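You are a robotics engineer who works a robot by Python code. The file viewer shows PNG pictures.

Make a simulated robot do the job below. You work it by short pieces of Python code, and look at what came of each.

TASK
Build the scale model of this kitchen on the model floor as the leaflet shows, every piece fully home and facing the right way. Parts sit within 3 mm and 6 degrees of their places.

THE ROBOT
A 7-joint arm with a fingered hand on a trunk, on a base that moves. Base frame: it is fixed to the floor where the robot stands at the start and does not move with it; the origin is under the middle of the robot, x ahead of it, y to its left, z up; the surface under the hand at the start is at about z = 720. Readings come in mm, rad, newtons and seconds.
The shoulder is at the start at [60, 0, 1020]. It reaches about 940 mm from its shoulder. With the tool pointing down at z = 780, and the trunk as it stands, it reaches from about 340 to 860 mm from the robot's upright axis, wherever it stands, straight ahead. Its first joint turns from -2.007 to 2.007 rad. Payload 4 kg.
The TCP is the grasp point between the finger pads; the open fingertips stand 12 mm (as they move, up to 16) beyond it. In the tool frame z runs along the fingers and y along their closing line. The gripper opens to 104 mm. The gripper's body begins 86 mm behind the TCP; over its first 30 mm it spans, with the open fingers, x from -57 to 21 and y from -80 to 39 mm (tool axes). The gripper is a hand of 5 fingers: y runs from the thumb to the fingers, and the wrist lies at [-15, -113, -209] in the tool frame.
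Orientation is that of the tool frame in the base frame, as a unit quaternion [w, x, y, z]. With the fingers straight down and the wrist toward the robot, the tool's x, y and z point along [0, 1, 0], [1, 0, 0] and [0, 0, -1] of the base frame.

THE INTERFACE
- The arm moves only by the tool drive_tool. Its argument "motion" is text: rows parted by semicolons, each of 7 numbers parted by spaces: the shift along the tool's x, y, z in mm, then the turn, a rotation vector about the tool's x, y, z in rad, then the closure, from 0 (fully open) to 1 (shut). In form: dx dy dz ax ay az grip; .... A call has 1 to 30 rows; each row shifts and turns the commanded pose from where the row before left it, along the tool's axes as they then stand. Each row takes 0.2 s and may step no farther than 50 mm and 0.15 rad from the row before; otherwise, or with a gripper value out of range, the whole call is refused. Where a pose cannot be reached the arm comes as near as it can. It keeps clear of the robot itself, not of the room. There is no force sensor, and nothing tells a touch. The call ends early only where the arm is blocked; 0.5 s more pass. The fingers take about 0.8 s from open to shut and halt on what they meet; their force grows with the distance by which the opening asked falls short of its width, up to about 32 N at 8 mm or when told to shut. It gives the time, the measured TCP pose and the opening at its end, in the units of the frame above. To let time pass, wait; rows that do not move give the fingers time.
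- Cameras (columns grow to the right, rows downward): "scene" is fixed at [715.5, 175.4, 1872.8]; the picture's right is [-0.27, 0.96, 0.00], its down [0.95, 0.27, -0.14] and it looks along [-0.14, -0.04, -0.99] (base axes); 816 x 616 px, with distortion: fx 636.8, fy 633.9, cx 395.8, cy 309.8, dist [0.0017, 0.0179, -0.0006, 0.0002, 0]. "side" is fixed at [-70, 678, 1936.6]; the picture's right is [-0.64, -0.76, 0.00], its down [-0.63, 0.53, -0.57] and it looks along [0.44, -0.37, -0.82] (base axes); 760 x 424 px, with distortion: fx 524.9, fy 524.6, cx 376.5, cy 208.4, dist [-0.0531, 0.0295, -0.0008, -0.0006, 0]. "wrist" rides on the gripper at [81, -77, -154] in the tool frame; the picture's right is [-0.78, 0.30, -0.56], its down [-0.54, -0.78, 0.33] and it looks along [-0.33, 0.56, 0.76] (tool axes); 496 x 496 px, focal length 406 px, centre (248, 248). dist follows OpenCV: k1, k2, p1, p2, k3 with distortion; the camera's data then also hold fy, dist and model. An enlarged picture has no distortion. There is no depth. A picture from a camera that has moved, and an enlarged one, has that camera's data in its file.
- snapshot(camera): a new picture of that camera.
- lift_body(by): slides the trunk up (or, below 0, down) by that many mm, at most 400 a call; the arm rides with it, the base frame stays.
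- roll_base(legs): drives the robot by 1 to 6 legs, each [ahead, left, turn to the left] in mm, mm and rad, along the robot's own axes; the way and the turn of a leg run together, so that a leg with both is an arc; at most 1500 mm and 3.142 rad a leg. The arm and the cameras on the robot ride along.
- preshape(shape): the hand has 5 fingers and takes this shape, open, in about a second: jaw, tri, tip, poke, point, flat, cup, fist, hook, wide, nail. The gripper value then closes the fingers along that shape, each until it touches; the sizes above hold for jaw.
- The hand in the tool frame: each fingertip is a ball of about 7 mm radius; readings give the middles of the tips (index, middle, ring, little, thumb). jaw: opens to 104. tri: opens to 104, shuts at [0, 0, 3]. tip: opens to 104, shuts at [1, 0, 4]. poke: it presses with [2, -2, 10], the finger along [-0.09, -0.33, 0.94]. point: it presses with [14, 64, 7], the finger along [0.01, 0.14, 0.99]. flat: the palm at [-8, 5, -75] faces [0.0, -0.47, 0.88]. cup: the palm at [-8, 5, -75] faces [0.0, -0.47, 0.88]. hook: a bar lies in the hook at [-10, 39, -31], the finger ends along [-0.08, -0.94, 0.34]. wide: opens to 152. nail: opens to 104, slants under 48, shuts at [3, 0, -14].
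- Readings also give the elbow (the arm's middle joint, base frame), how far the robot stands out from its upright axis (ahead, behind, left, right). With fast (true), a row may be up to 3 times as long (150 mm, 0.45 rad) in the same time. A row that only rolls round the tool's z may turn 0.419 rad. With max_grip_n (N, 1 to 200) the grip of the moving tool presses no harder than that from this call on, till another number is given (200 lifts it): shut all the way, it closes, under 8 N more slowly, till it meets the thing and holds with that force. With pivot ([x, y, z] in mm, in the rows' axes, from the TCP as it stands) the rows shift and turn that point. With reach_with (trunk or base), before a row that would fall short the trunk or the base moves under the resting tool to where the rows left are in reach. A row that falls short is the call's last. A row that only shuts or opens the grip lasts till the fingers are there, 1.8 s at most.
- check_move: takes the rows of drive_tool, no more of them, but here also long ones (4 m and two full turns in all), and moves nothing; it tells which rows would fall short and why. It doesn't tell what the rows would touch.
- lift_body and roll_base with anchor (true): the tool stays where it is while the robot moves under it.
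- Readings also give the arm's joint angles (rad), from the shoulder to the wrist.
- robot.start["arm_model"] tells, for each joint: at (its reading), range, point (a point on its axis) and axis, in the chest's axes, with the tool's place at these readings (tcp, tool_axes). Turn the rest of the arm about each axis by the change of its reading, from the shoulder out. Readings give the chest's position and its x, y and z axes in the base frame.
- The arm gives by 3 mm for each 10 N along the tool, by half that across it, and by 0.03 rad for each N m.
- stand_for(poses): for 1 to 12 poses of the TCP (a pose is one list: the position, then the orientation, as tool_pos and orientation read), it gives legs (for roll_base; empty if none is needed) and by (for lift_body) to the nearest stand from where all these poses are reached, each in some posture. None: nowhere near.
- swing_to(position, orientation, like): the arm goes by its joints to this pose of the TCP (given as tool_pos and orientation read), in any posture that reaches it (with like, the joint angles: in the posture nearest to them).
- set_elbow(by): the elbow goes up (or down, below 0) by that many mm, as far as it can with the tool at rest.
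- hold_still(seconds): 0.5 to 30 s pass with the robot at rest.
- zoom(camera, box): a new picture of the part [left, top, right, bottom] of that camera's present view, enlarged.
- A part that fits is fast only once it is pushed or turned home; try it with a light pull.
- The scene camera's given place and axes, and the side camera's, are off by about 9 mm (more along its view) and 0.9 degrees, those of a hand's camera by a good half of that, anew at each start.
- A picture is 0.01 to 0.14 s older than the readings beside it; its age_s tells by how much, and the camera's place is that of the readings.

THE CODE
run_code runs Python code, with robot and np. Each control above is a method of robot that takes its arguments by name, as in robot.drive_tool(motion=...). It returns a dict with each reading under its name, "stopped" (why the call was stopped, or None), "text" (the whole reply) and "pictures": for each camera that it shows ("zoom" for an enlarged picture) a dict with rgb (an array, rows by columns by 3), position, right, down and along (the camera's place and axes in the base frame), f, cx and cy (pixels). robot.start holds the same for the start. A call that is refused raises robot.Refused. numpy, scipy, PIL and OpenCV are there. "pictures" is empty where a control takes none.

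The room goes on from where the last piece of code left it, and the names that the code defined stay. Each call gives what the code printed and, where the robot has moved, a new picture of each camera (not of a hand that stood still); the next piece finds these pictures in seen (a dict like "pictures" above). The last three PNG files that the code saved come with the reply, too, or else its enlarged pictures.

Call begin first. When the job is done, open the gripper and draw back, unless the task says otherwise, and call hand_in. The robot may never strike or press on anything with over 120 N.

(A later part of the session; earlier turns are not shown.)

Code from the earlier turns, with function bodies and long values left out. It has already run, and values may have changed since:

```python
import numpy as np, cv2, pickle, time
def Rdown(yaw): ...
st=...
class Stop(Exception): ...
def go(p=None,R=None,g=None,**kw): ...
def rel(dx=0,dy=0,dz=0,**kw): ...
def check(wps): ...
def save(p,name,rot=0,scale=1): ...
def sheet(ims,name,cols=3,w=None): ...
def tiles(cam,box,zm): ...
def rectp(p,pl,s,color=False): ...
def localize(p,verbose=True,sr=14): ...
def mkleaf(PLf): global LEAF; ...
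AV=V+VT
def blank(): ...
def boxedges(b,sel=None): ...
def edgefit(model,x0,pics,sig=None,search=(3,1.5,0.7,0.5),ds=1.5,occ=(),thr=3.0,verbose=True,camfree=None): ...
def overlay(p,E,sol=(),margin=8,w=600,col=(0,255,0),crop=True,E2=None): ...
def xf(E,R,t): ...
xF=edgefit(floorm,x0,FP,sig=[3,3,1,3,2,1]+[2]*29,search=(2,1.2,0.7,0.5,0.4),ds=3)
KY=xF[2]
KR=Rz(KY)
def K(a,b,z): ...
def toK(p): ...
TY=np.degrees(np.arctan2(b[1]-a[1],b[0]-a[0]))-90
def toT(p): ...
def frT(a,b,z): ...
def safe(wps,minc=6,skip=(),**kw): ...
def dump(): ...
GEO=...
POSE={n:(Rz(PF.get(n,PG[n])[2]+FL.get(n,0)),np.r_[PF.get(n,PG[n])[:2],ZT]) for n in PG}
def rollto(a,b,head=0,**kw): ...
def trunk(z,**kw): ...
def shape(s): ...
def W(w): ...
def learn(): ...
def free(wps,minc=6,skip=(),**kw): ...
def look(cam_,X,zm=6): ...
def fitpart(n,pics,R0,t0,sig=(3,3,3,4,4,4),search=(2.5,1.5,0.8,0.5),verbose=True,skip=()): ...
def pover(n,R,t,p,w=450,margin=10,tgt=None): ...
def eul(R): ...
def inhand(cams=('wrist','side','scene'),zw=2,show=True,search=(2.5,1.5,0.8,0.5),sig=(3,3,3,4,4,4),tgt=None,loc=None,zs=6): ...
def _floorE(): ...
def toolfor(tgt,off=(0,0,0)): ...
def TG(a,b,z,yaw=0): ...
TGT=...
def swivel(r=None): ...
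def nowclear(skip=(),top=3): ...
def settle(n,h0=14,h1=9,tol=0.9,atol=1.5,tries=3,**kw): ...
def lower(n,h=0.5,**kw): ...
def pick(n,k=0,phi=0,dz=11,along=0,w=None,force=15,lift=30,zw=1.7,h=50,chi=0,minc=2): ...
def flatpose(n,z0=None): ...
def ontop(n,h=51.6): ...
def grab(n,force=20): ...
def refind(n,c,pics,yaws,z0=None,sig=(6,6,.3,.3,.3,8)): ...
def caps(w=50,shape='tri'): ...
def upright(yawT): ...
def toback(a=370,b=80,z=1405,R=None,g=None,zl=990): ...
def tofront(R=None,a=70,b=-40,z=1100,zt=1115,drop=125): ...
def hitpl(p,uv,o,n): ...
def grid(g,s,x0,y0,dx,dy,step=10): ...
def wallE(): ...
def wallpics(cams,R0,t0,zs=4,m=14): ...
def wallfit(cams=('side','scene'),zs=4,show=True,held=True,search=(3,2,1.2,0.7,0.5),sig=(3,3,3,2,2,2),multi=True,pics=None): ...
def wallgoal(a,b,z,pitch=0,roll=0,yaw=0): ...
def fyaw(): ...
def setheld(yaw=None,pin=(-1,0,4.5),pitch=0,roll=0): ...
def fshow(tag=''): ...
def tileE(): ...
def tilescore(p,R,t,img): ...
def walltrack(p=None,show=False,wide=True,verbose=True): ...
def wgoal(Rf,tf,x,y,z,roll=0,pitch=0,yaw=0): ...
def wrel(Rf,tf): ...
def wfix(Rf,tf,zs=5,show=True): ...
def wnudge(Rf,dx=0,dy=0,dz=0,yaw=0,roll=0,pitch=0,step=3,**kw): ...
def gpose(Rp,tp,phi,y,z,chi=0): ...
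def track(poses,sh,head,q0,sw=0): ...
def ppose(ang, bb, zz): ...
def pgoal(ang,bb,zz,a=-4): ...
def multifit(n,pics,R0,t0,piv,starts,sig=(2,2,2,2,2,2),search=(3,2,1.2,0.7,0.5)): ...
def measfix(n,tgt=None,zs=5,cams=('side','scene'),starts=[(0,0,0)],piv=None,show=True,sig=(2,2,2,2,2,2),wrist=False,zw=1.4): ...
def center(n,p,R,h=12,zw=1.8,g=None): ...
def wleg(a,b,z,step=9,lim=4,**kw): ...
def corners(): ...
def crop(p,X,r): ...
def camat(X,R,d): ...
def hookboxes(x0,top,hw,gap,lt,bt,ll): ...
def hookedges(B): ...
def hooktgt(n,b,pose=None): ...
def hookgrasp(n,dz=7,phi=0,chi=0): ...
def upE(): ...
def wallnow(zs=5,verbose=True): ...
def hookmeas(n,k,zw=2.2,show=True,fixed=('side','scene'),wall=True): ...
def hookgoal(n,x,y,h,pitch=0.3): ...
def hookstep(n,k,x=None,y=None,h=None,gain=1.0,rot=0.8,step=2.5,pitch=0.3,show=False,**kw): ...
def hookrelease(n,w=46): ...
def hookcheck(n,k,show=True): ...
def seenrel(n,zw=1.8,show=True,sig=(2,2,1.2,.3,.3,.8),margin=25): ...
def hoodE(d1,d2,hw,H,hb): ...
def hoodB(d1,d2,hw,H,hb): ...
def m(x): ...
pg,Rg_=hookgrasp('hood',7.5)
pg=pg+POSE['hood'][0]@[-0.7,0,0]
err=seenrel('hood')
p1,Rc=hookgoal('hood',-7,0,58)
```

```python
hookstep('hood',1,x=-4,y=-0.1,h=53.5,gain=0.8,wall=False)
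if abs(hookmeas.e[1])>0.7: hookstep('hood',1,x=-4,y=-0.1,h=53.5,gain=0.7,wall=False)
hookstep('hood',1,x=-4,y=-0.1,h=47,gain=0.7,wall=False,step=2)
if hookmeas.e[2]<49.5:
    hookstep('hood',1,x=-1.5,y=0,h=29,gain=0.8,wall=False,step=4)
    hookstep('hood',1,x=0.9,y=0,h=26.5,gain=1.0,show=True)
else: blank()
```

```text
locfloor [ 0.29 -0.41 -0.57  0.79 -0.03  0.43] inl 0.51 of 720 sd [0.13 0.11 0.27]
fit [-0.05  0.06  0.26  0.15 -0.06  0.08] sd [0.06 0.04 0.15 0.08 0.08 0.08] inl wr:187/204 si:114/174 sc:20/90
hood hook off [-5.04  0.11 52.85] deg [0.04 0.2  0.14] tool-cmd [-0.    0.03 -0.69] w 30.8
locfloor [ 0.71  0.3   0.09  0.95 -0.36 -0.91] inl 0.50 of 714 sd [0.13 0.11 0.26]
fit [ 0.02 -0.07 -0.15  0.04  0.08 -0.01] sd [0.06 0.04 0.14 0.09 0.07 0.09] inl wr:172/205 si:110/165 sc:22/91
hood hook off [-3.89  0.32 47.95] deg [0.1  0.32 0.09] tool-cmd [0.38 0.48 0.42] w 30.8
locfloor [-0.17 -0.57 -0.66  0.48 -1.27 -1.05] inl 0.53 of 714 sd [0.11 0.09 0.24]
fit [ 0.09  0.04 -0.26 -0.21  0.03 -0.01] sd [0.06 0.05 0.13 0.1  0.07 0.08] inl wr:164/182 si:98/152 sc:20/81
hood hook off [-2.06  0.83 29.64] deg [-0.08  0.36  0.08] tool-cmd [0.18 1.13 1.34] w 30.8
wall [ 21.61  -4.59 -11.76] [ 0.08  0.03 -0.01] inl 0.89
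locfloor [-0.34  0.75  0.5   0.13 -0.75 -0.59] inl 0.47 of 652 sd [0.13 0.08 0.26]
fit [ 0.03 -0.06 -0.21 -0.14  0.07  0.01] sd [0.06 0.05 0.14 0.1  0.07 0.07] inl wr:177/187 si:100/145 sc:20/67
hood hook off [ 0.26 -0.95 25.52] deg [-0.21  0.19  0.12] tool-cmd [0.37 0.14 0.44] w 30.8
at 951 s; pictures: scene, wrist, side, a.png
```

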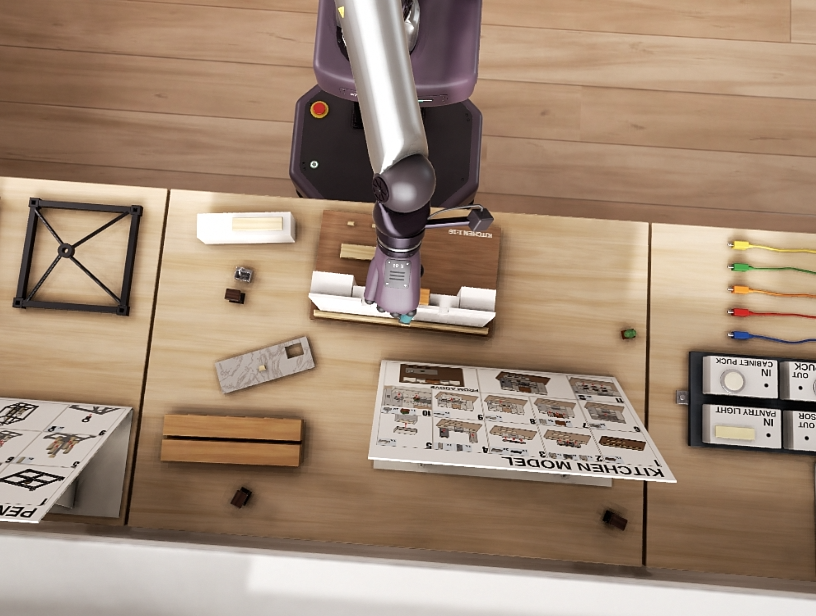

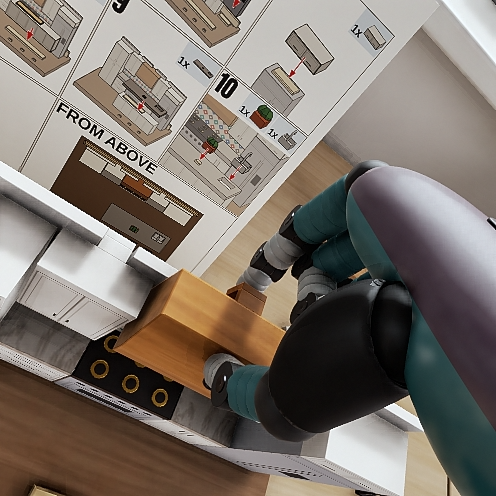

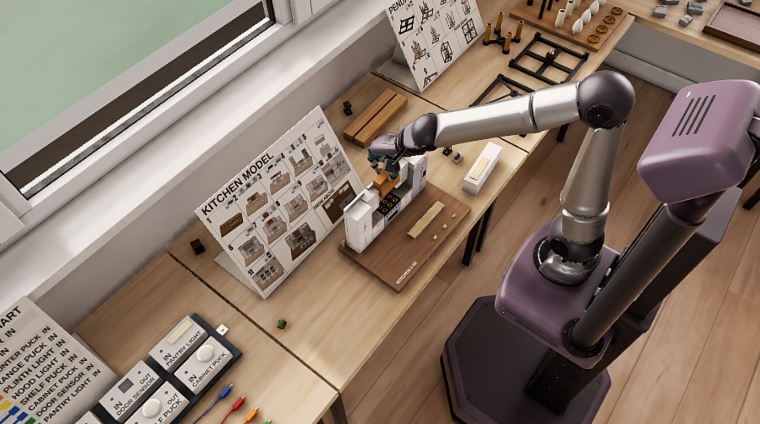

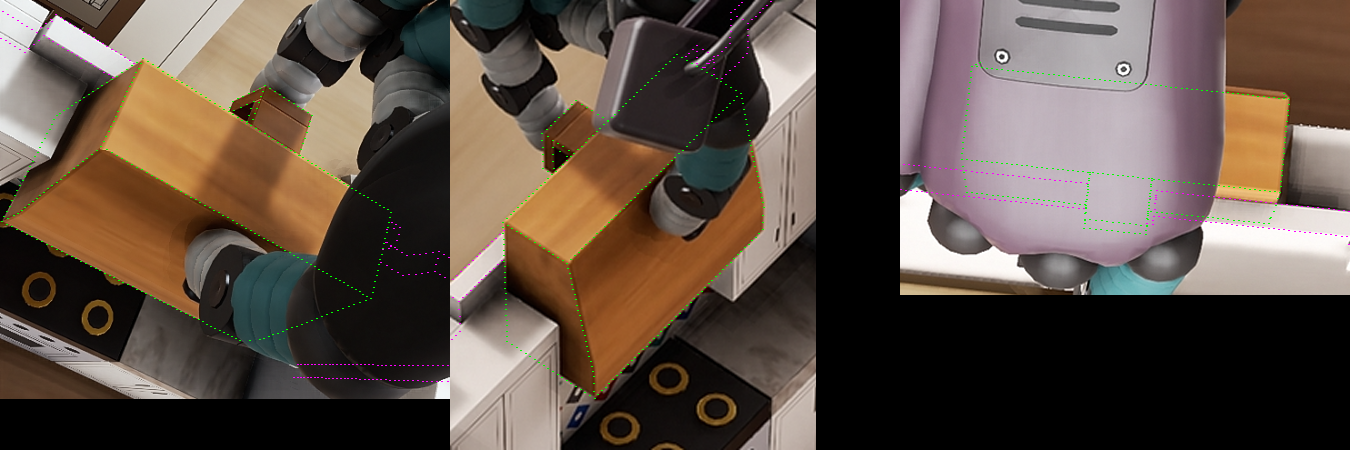

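```python
hookstep('hood',1,x=0.4,y=0,h=15.5,gain=0.7)
for i in range(2):
    if abs(hookmeas.e[1])>0.4: hookstep('hood',1,x=0.4,y=0,h=14.5,gain=0.6)
hookstep('hood',1,x=0.4,y=0,h=9,gain=0.6,show=True,step=2)
```

```text
wall [ 21.64  -4.63 -11.78] [ 0.08  0.25 -0.01] inl 0.95
locfloor [-1.   -1.14 -0.26 -0.46  0.14 -1.78] inl 0.52 of 689 sd [0.12 0.07 0.26]
fit [ 0.01  0.17 -0.09  0.32 -0.    0.06] sd [0.06 0.05 0.13 0.09 0.06 0.07] inl wr:166/169 si:108/139 sc:23/63
hood hook off [-0.45 -0.33 15.95] deg [ 0.05 -0.   -0.33] tool-cmd [0.26 0.06 0.95] w 30.5
wall [ 21.66  -4.55 -11.63] [ 0.08 -0.06 -0.02] inl 0.96
locfloor [ 0.53  0.03 -0.44 -0.96  0.58  0.13] inl 0.56 of 675 sd [0.12 0.06 0.26]
fit [ 0.11 -0.05 -0.27 -0.04 -0.07 -0.1 ] sd [0.05 0.05 0.13 0.09 0.07 0.08] inl wr:149/155 si:79/131 sc:23/54
hood hook off [0.21 0.28 8.4 ] deg [-0.01  0.26  0.06] tool-cmd [-0.56  0.6   0.73] w 30.5
at 953 s; pictures: scene, wrist, side, a.png
```

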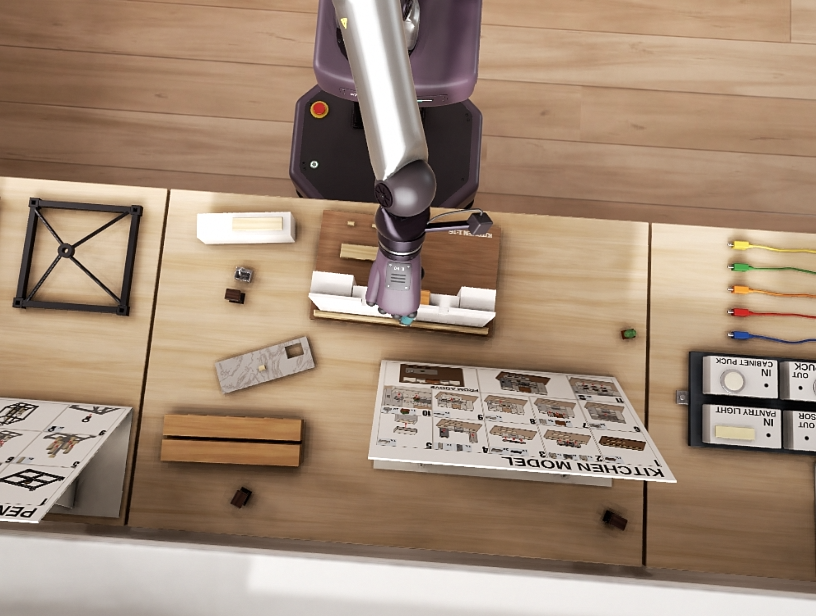

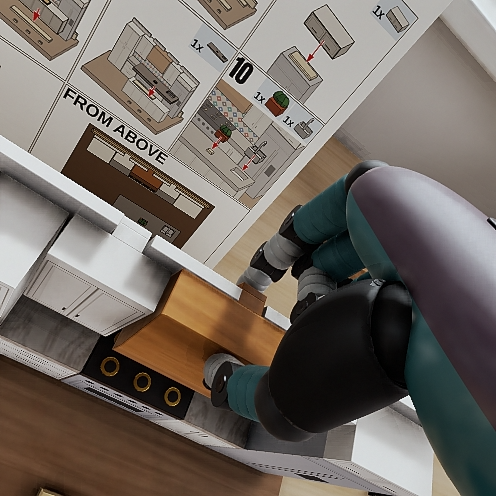

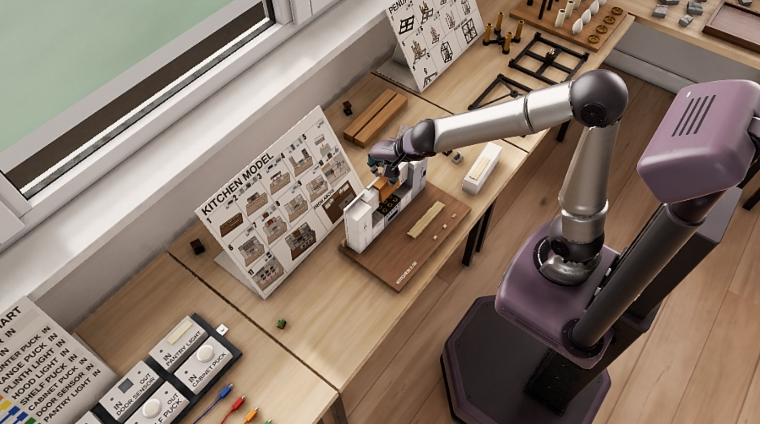

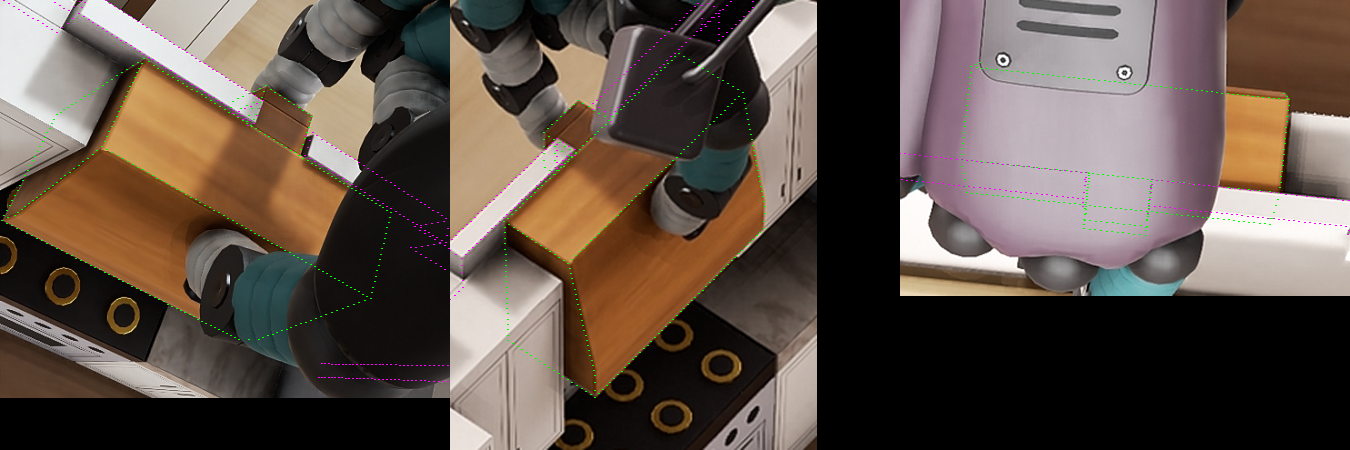

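```python
hookstep('hood',1,x=0.3,y=0,h=-1.2,gain=0.7,step=2.5)
if hookmeas.e[2]<1.5:
    hookrelease('hood',50); free([(st.p+KR@[20,-10,20],st.R,st.g)],minc=5,quiet=True); hookcheck('hood',1)
    LW=tiles('wrist',[0,0,330,300],3.2); localize(LW)
    o,a_,b_,W_,H_=LEAF[0]
    g,_=rectp(LW,(o+a_*160+b_*110,a_,b_,265,190),5.5,True); save(g,'b.png')
else: blank()
```

```text
wall [ 21.67  -4.59 -11.57] [ 0.08  0.21 -0.01] inl 0.94
locfloor [-0.09  0.4  -1.85  0.65 -0.22 -0.76] inl 0.57 of 675 sd [0.1  0.05 0.22]
fit [-0.02  0.05  0.37  0.08  0.04  0.02] sd [0.06 0.05 0.16 0.09 0.07 0.09] inl wr:138/150 si:94/126 sc:18/50
hood hook off [ 0.   -0.68  0.68] deg [ 0.12 -0.03  0.05] tool-cmd [-0.03 -0.24  2.29] w 31.0
clear [(25.7, 'wall/hand'), (26.4, 'hood/hand'), (41.0, 'up1/hand')]
wall [ 21.74  -4.55 -11.48] [ 0.07 -0.27 -0.01] inl 0.92
locfloor [-0.18 -0.17 -0.07 -0.23 -0.25  0.05] inl 0.43 of 715 sd [0.1  0.1  0.25]
fit [ 0.1  -0.88  0.64 -0.17 -0.19 -0.04] sd [0.03 0.05 0.1  0.11 0.06 0.05] inl wr:194/228 si:181/231 sc:26/57
hood off [ 0.02 -0.98  0.64] deg [-0.2  -0.15 -0.04] K [  6.79  -0.41 105.73]
loc n 57 med 0.11 [ 0.17 -0.04 -0.16  0.25  0.22  0.1 ]
at 959 s; pictures: scene, wrist, side, a.png, b.png
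```

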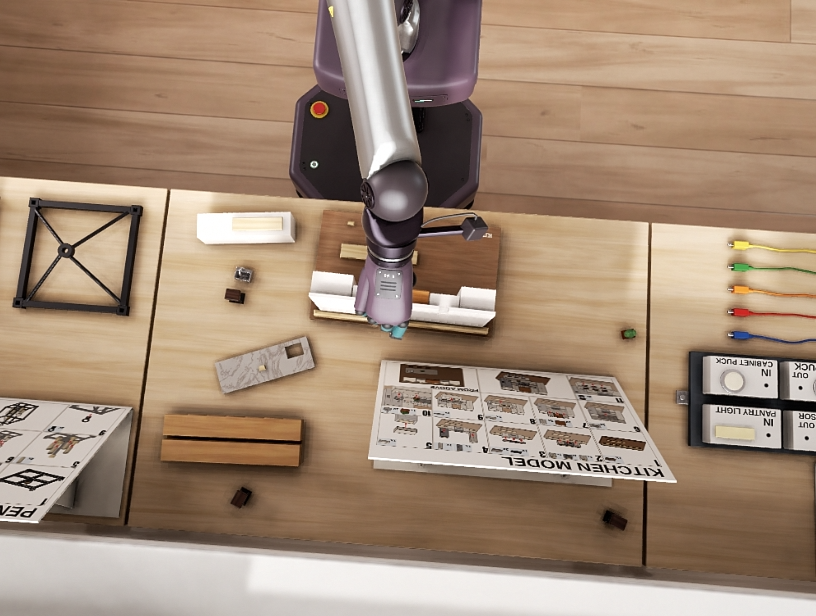

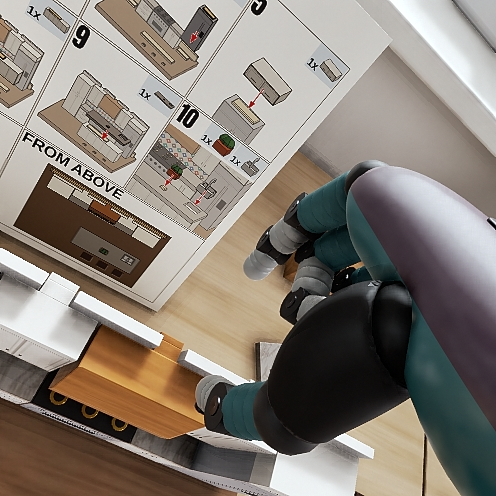

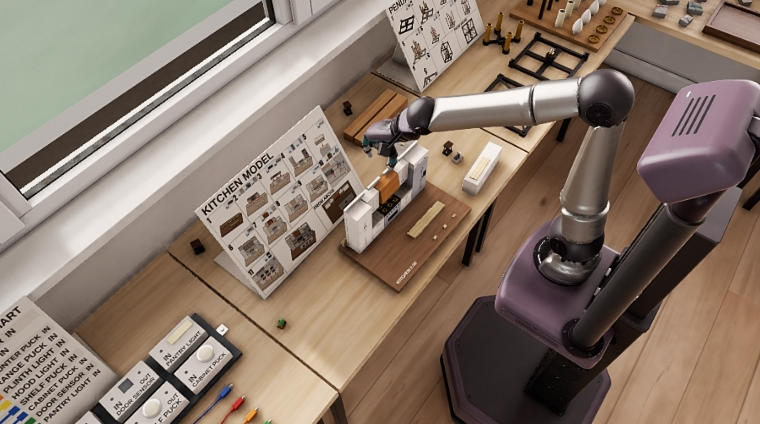

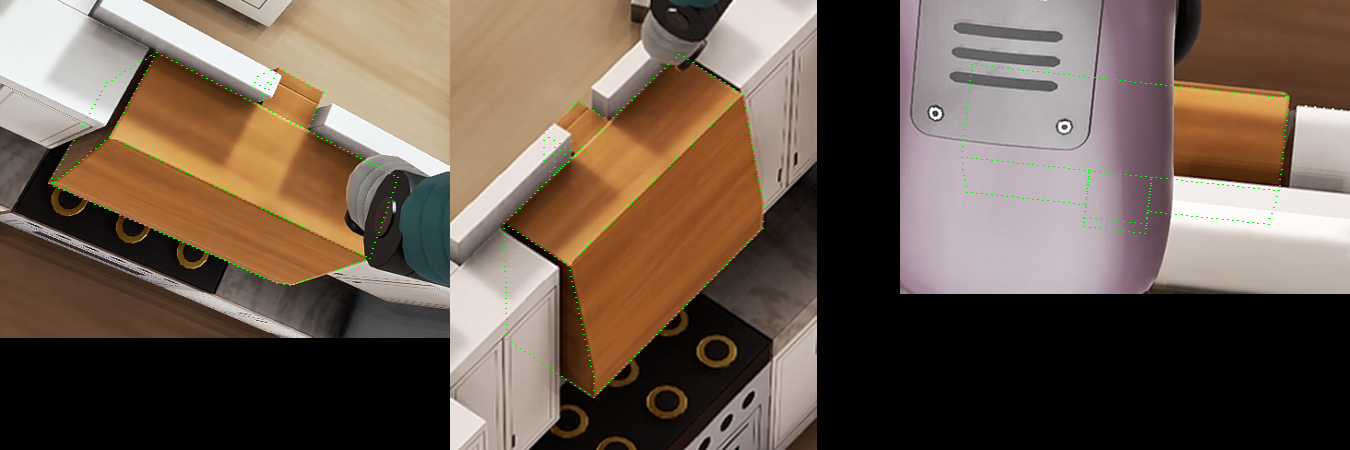

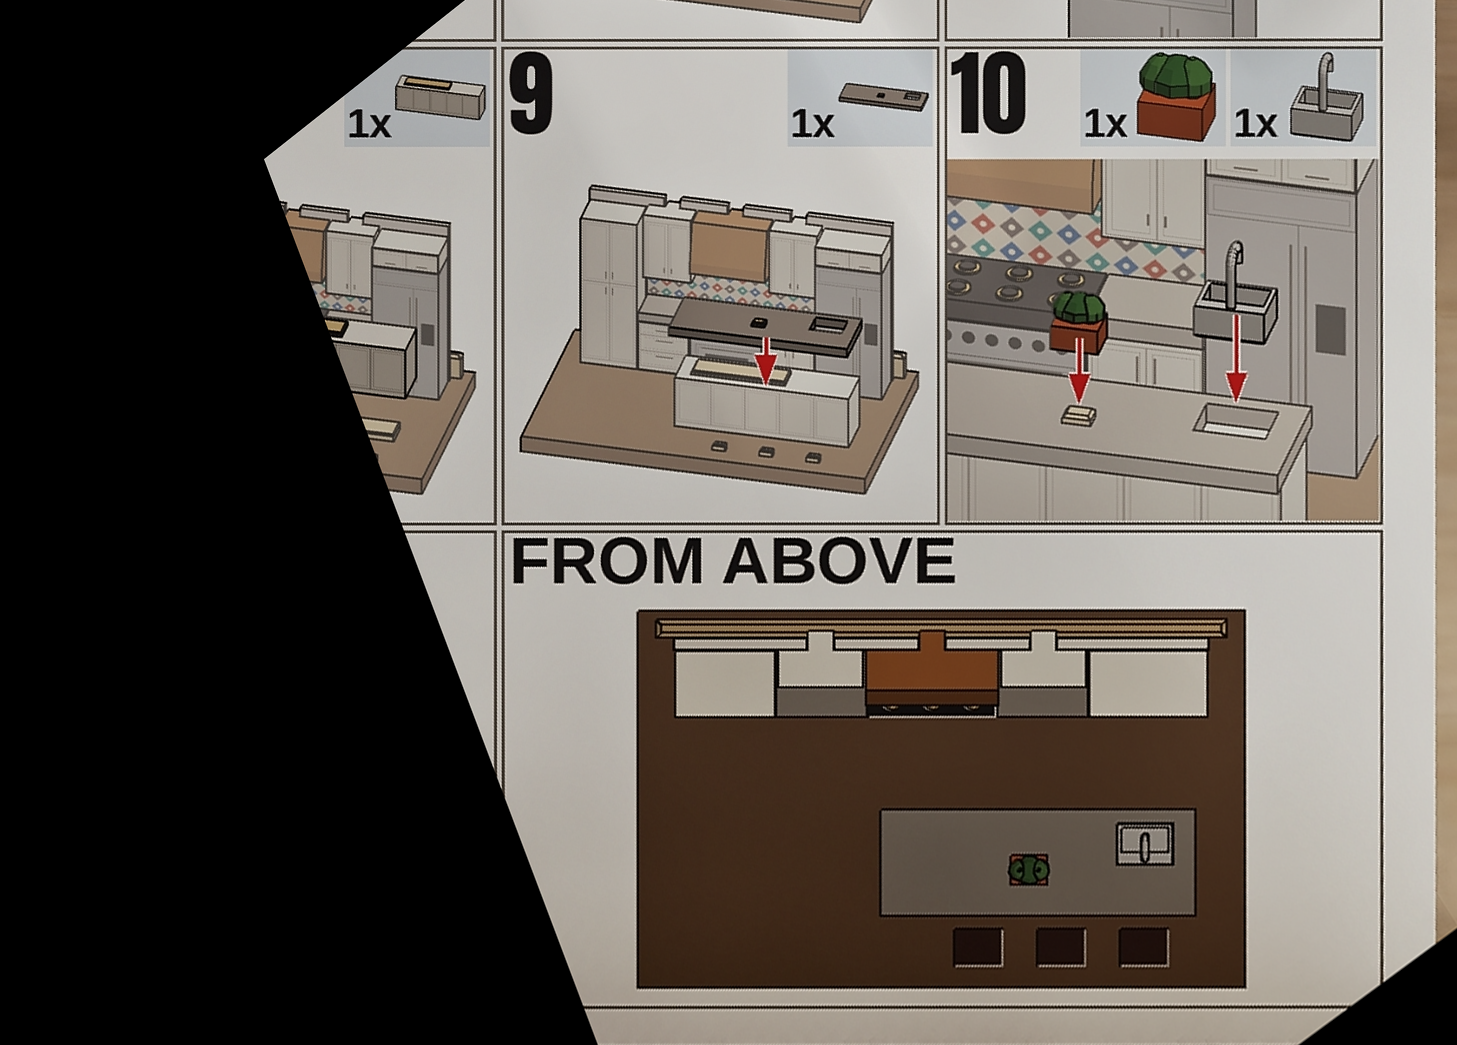

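```python
dump()
free([(frT(560,-250,990),Rdown(TY),st.g)],minc=10,quiet=True); shape('tri')
sc=tiles('scene',[320,205,450,280],6); sd=tiles('side',[395,190,475,260],6)
ims=[]
for p_ in(sc,sd):
    for z in(0,7):
        g,_=rectp(p_,(K(-70,30,z),-KR[:,1],-KR[:,0],175,42),7,True); ims.append(grid(g,7,30,-70,-1,-1,5))
sheet(ims,'a.png',cols=1); print(xF[[4,15,16,17,18,19,20,21,22,23,24]],GEO['island'],GEO['itop'],TGT.keys())
```

```text
clear [(35.3, 'wall/hand'), (40.6, 'hood/hand'), (42.9, 'up1/hand'), (54.0, 'ofc/hand')]
[   5.37  -90.54  -58.17   26.11  138.74 -143.05  -24.94  -69.93 -114.96    6.91   11.92] [[-21.5, 21.5, -83.4, 83.4, 0, 51.6], [-11.5, 11.5, -20.7, 69.3, 51.6, 55.6]] [[-29.0, 29.0, -85.5, 85.5, 0, 8.6]] dict_keys(['cabA', 'range', 'cabB', 'pantry', 'fridge', 'ofc', 'cook', 'ct2', 'ct1', 'wall', 'up1', 'up2', 'hood'])
at 962 s; pictures: scene, wrist, side, a.png
```

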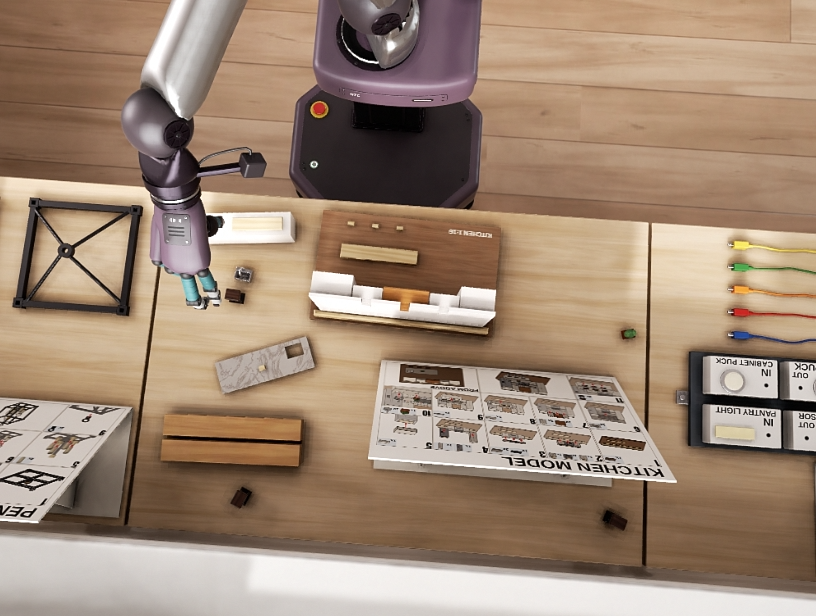

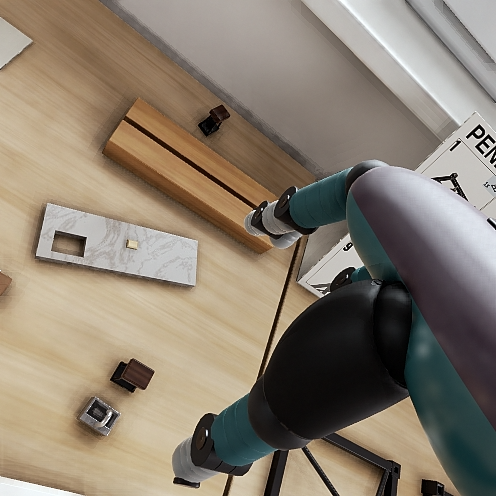

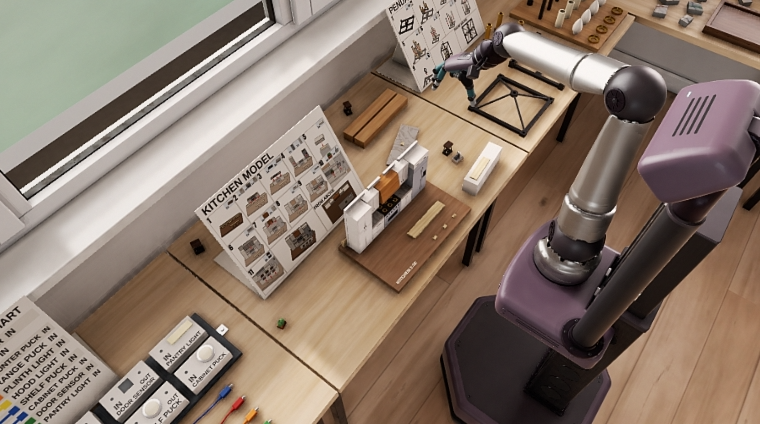

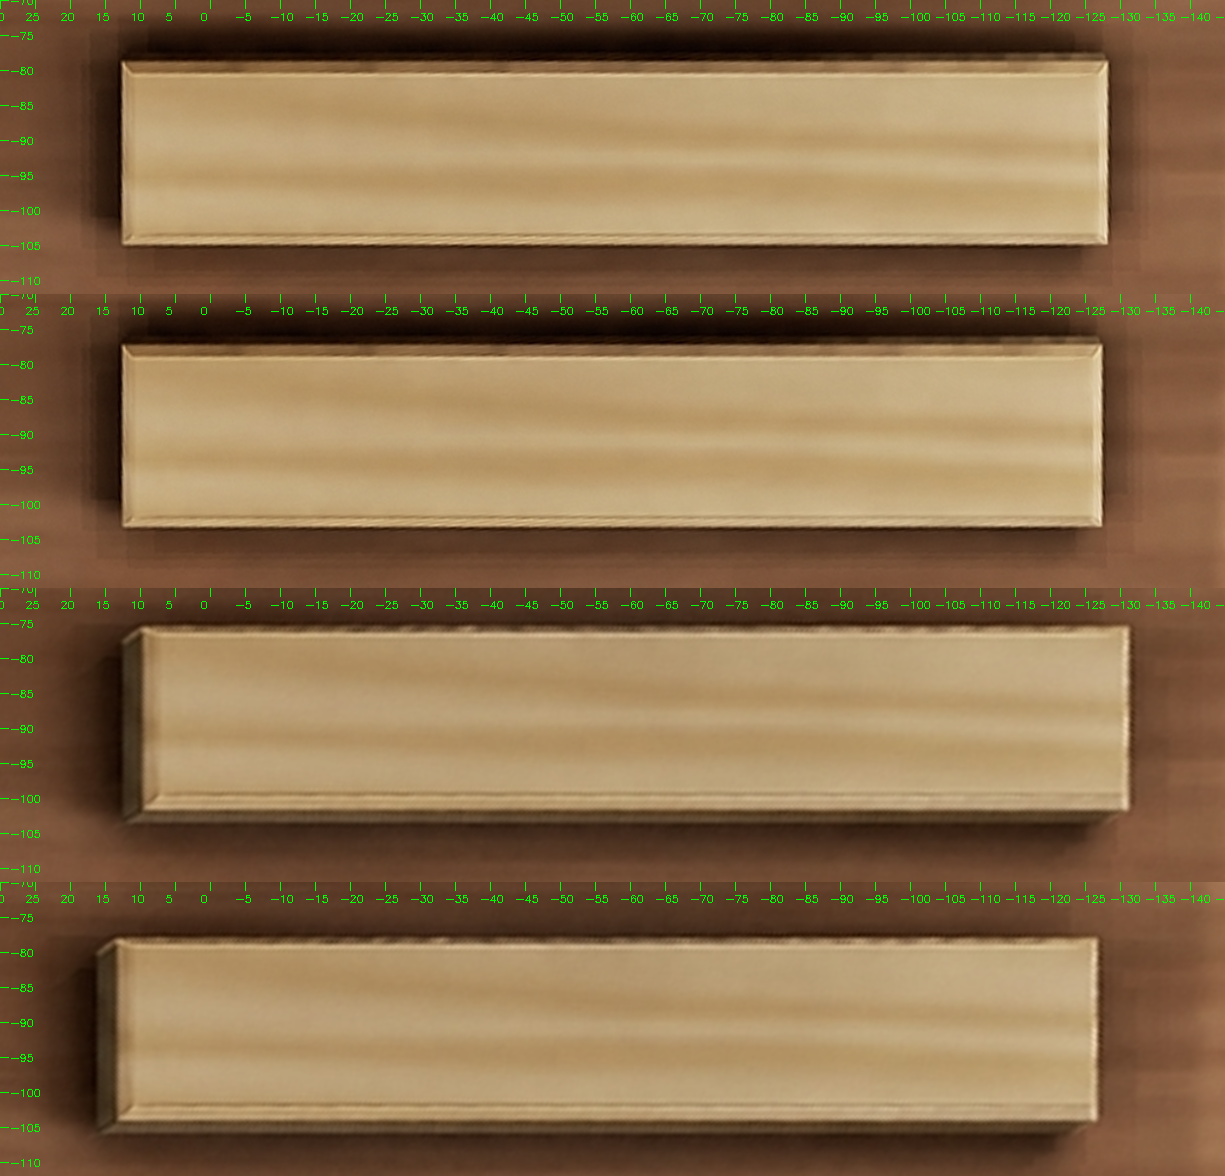

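```python
xF[16]=-57.5; xF[18]=140.0; FE,FB=_floorE()
TGT['island']=TG(-90.5,-57.5,0)
free([(frT(540,-250,930),Rdown(TY),W(62))],minc=10,quiet=True)
rollto(0,-110); trunk(890,anchor=True); print(np.array(st.r['joint angles']),swivel())
ci=POSE['island'][1]+[0,0,26]
pics=[look('side',ci,6),look('scene',ci,5)]
R_,t_=fitpart('island',pics,*POSE['island'],sig=(2,2,.3,.2,.2,1)); POSE['island']=(R_,t_); print(toT(t_))
sheet([pover('island',R_,t_,p_,w=650) for p_ in pics],'a.png')
ims=[]
for p_ in [AV[i] for i in range(len(AV))] if isinstance(AV,list) else []:
    pass
print(type(AV),len(AV))
```

```text
clear [(108.6, 'wall/hand'), (111.4, 'ofc/hand'), (118.4, 'fridge/hand')]
base (array([  -5.26, -108.18]), np.float64(-0.20119225783488304)) tcpT [ 476.84 -303.9   928.7 ] yawT -0.2
chest [16.6, -109.4, 888.7] tcp [ 531.  -194.3  930.5]
[ 1.21  0.14  0.68  1.75  0.36  0.75 -0.75] 0.10283615779137543
fit [ 0.15 -0.14  0.08 -0.15  0.14  0.03] sd [0.03 0.05 0.09 0.06 0.07 0.03] inl si:250/308 sc:194/256
[ 445.12 -275.4   720.18]
<class 'list'> 18
at 966 s; pictures: scene, wrist, side, a.png
```

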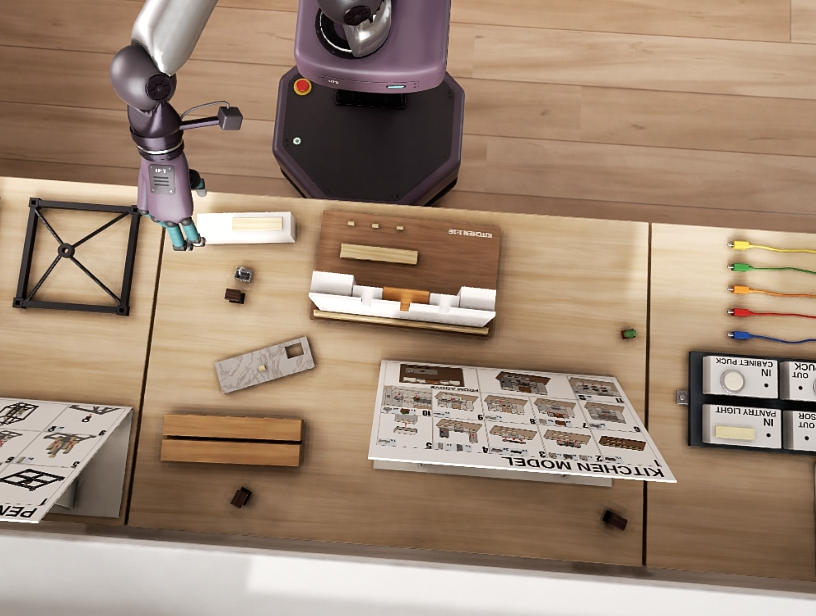

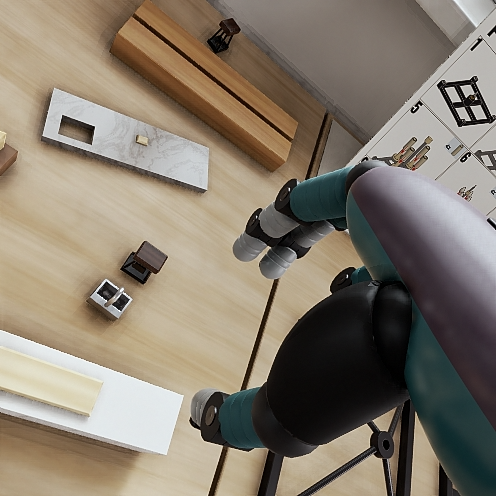

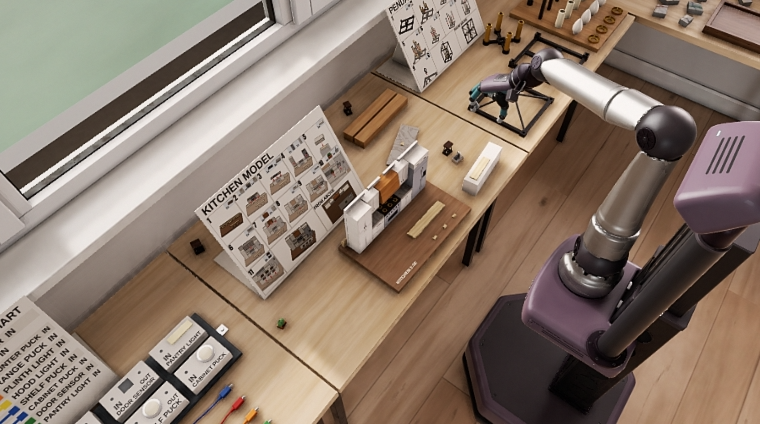

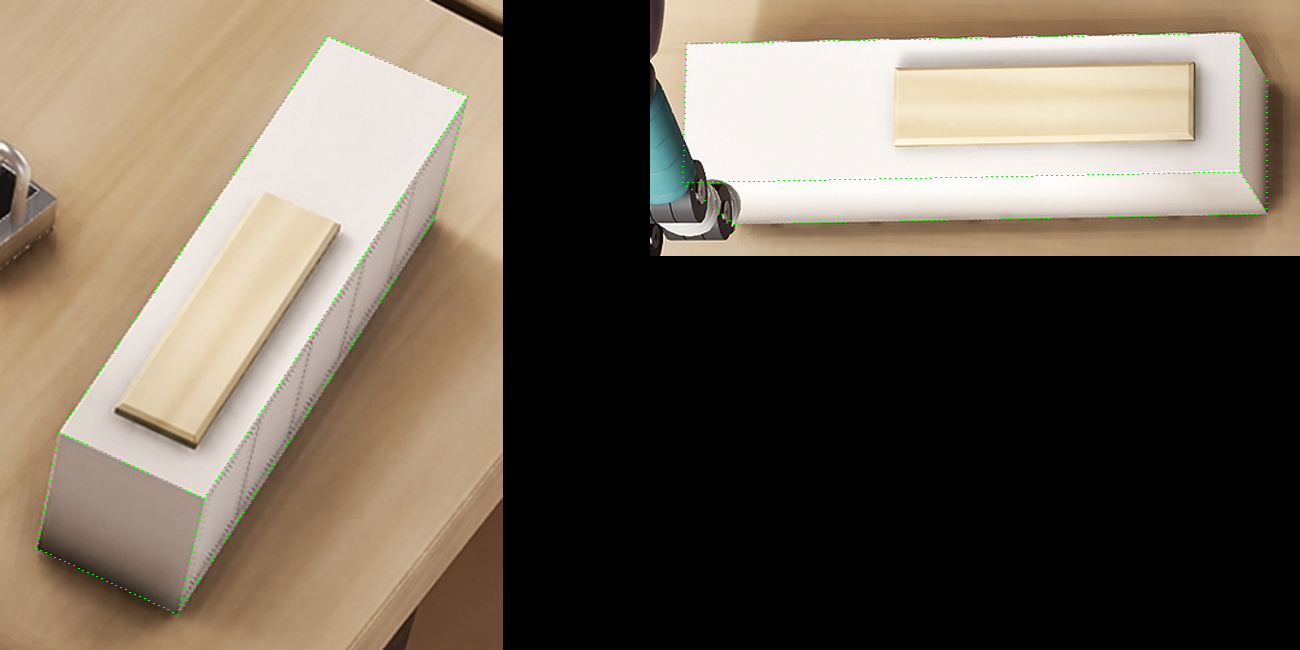

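```python
Ri,ti=POSE['island']
def studE(cx,cy,hx,hy,z0,h,ch):
    E=list(boxedges([cx-hx,cx+hx,cy-hy,cy+hy,z0,z0+h-ch]))+list(boxedges([cx-hx+ch,cx+hx-ch,cy-hy+ch,cy+hy-ch,z0+h-0.01,z0+h],'top')); return E
def m(x):
    b=[-x[0],x[0],-x[1],x[1],0,x[2]]; s=[x[3]-x[5],x[3]+x[5],x[4]-x[6],x[4]+x[6],x[2],x[2]+x[7]-x[8]]
    return xf(np.array(list(boxedges(b))+studE(x[3],x[4],x[5],x[6],x[2],x[7],x[8]),float),Ri,ti),[(Ri,ti,b),(Ri,ti,s)]
x=edgefit(m,np.array([21.5,83.4,51.6,0,24.3,11.5,45,4,1.3]),pics,sig=[.5,.5,.5,1,1,1,1,1,.4],search=(1,0.6,0.4),ds=1.5); XI=x
sheet([overlay(p_,*m(x),w=650) for p_ in pics],'b.png')
pick('island',k=0,dz=13,along=0.5,w=60,force=14,lift=12,zw=1.0)
```

```text
fit [21.49 83.44 51.69 -0.12 24.38 11.3  45.02  2.8   1.12] sd [0.03 0.04 0.09 0.03 0.09 0.04 0.08 0.15 0.06] inl si:443/591 sc:362/537
clear [(32.7, 'island/hand'), (58.6, 'sink/hand'), (81.2, 'table/hand'), (86.1, 'stool1/hand')]
clear [(8.1, 'island/hand'), (31.0, 'sink/hand'), (43.2, 'table/hand')]
clear [(7.9, 'island/hand'), (22.5, 'sink/hand'), (31.2, 'table/hand')]
 t=970 pos [ 494.9 -172.1  760.7] err [ 1.24  1.16 -1.58] aerr [0.23 0.12 0.22] yaw 17.8 w 60.7 q [ 1.25  0.37  0.75  2.1   0.53  0.29 -1.17] 
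grip w 37.0 [[9.0, 23.8, 3.4], [-7.7, 23.9, 4.3], [0.5, -29.2, 3.1]]
fit [-0.27  0.67 -1.11  0.43  0.39 -0.18] sd [0.16 0.1  0.42 0.18 0.15 0.12] inl wr:131/132
in hand: shift [ 0.96 -0.15  1.11] turn [0.23 0.53 0.18]
at 973 s; pictures: scene, wrist, side, b.png, a.png
```

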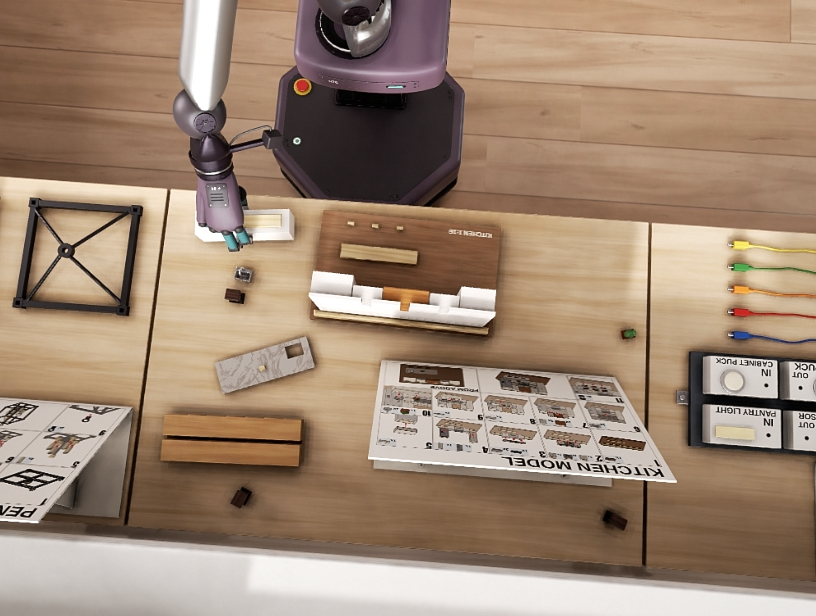

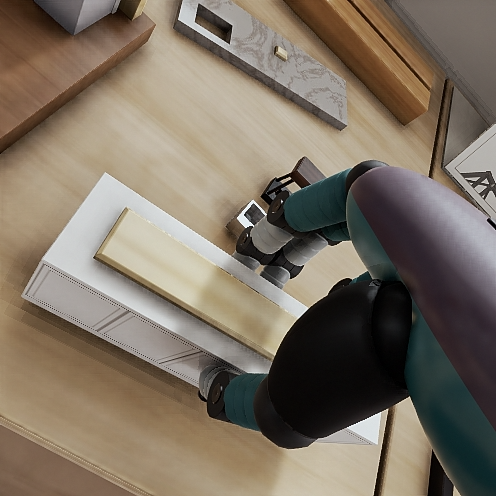

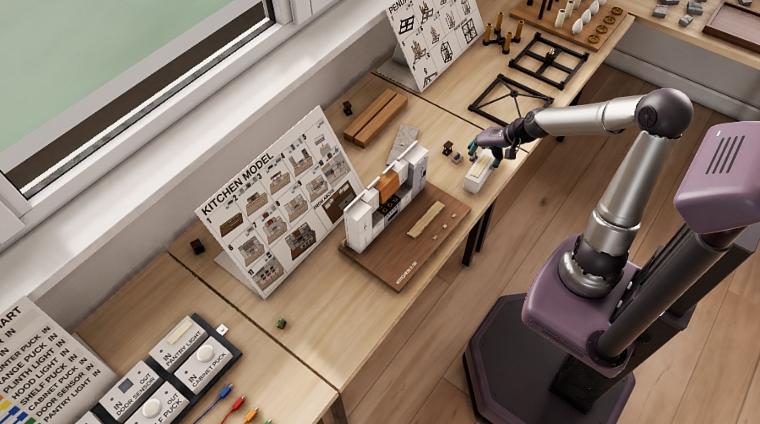

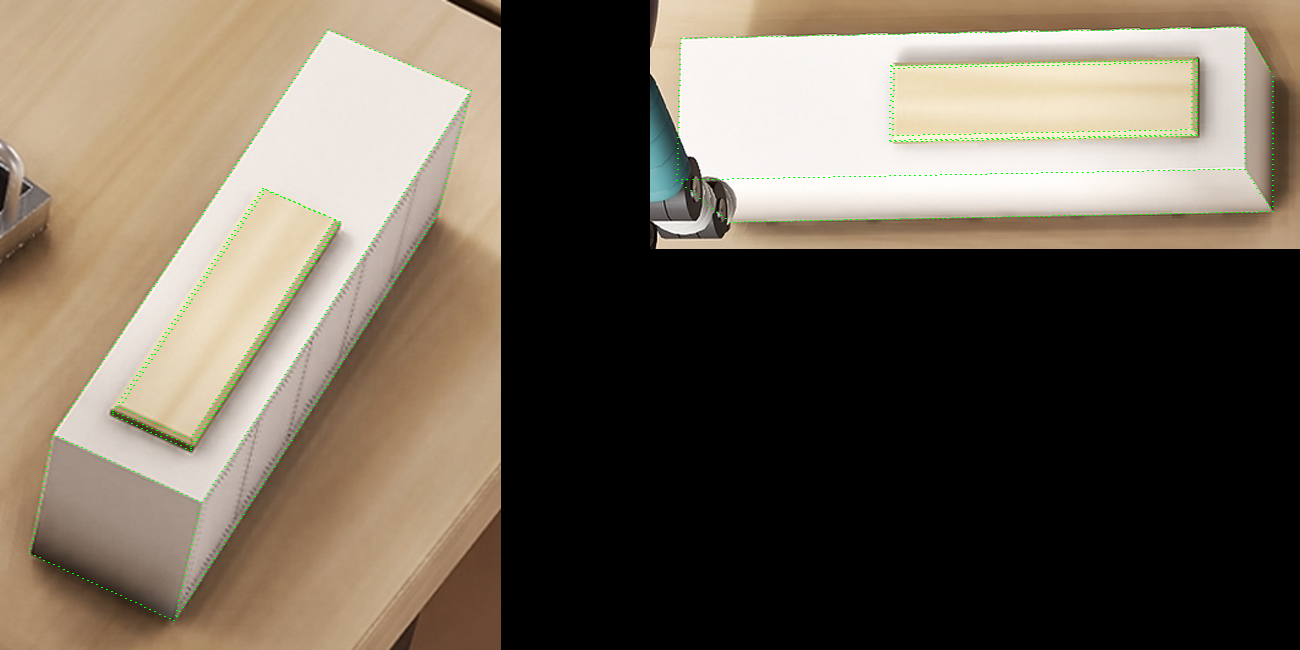

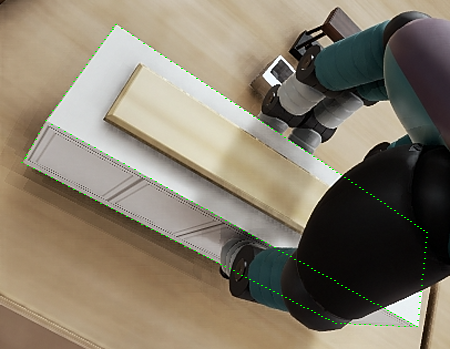

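```python
def carry(n,a,b,z,yaw=0,step=12,zw=1.0,lim=3,**kw):
    p_,R_=toolfor(TG(a,b,z,yaw)); free([(p_,R_,1.0)],minc=3,step=step,astep=0.04,quiet=True); old=st.held
    inhand(cams=('wrist',),zw=zw,show=False,search=(3,2,1.2,0.7),sig=(2,2,2,3,3,3))
    if abs(eul(st.held[1]@old[1].T)).max()>lim or edgefit.inl[0]<0.6: raise Stop('moved in hand')
print(toK(POSE['island'][1]))
carry('island',-112,-295,20); carry('island',-105,-170,20); carry('island',-90.5,-57.5,14)
settle('island',h1=9.5,zw=1.0,zs=5,atol=0.6,tol=0.8)
```

```text
[-114.55 -301.78   -7.13]
clear [(18.5, 'table/held'), (42.1, 'sink/hand'), (45.5, 'floor/held'), (52.9, 'sink/held')]
fit [ 1.16 -0.36 -0.46 -0.93 -1.56 -0.3 ] sd [0.22 0.11 0.52 0.22 0.17 0.17] inl wr:98/128
in hand: shift [-1.12  1.68  0.47] turn [-1.36 -1.21  0.3 ]
clear [(18.2, 'floor/held'), (35.3, 'table/held'), (38.5, 'fridge/hand'), (48.3, 'sink/held')]
fit [-1.1   0.44  0.51  0.81  1.66  0.37] sd [0.18 0.1  0.45 0.19 0.16 0.14] inl wr:125/131
in hand: shift [ 1.15 -1.67 -0.48] turn [ 1.48  1.1  -0.36]
clear [(14.0, 'floor/held'), (17.2, 'fridge/hand'), (23.5, 'ct2/hand'), (31.3, 'ofc/hand')]
fit [-0.67 -0.34  1.25  0.22 -0.93  0.39] sd [0.19 0.09 0.42 0.18 0.16 0.14] inl wr:126/135
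in hand: shift [-0.19 -0.28 -1.26] turn [-0.95  0.05 -0.39]
locfloor [-0.06  0.49 -0.68 -0.05 -0.62 -0.56] inl 0.67 of 940 sd [0.08 0.06 0.08]
fit [ 0.6   0.05 -1.06 -0.24  0.59 -0.07] sd [0.04 0.03 0.11 0.08 0.09 0.04] inl wr:111/131 si:137/180 sc:172/201
island off (a,b,z) [ 0.59  0.85 13.62] deg [-0.04 -0.2   0.5 ] tool-cmd [ 0.54  0.98 -0.49]
w 37.1 [[9.0, 23.8, 3.4], [-9.9, 25.3, 3.4], [0.5, -29.2, 3.1]]
locfloor [ 0.02  1.21 -0.9  -0.16 -0.15  0.25] inl 0.65 of 918 sd [0.08 0.06 0.08]
fit [-0.01  0.07 -0.11 -0.01 -0.07  0.02] sd [0.04 0.03 0.12 0.08 0.09 0.04] inl wr:111/130 si:138/175 sc:171/202
island off (a,b,z) [ 0.55  0.61 10.04] deg [-0.11 -0.19  0.12] tool-cmd [0.43 0.61 0.66]
at 980 s; pictures: scene, wrist, side, a.png
```

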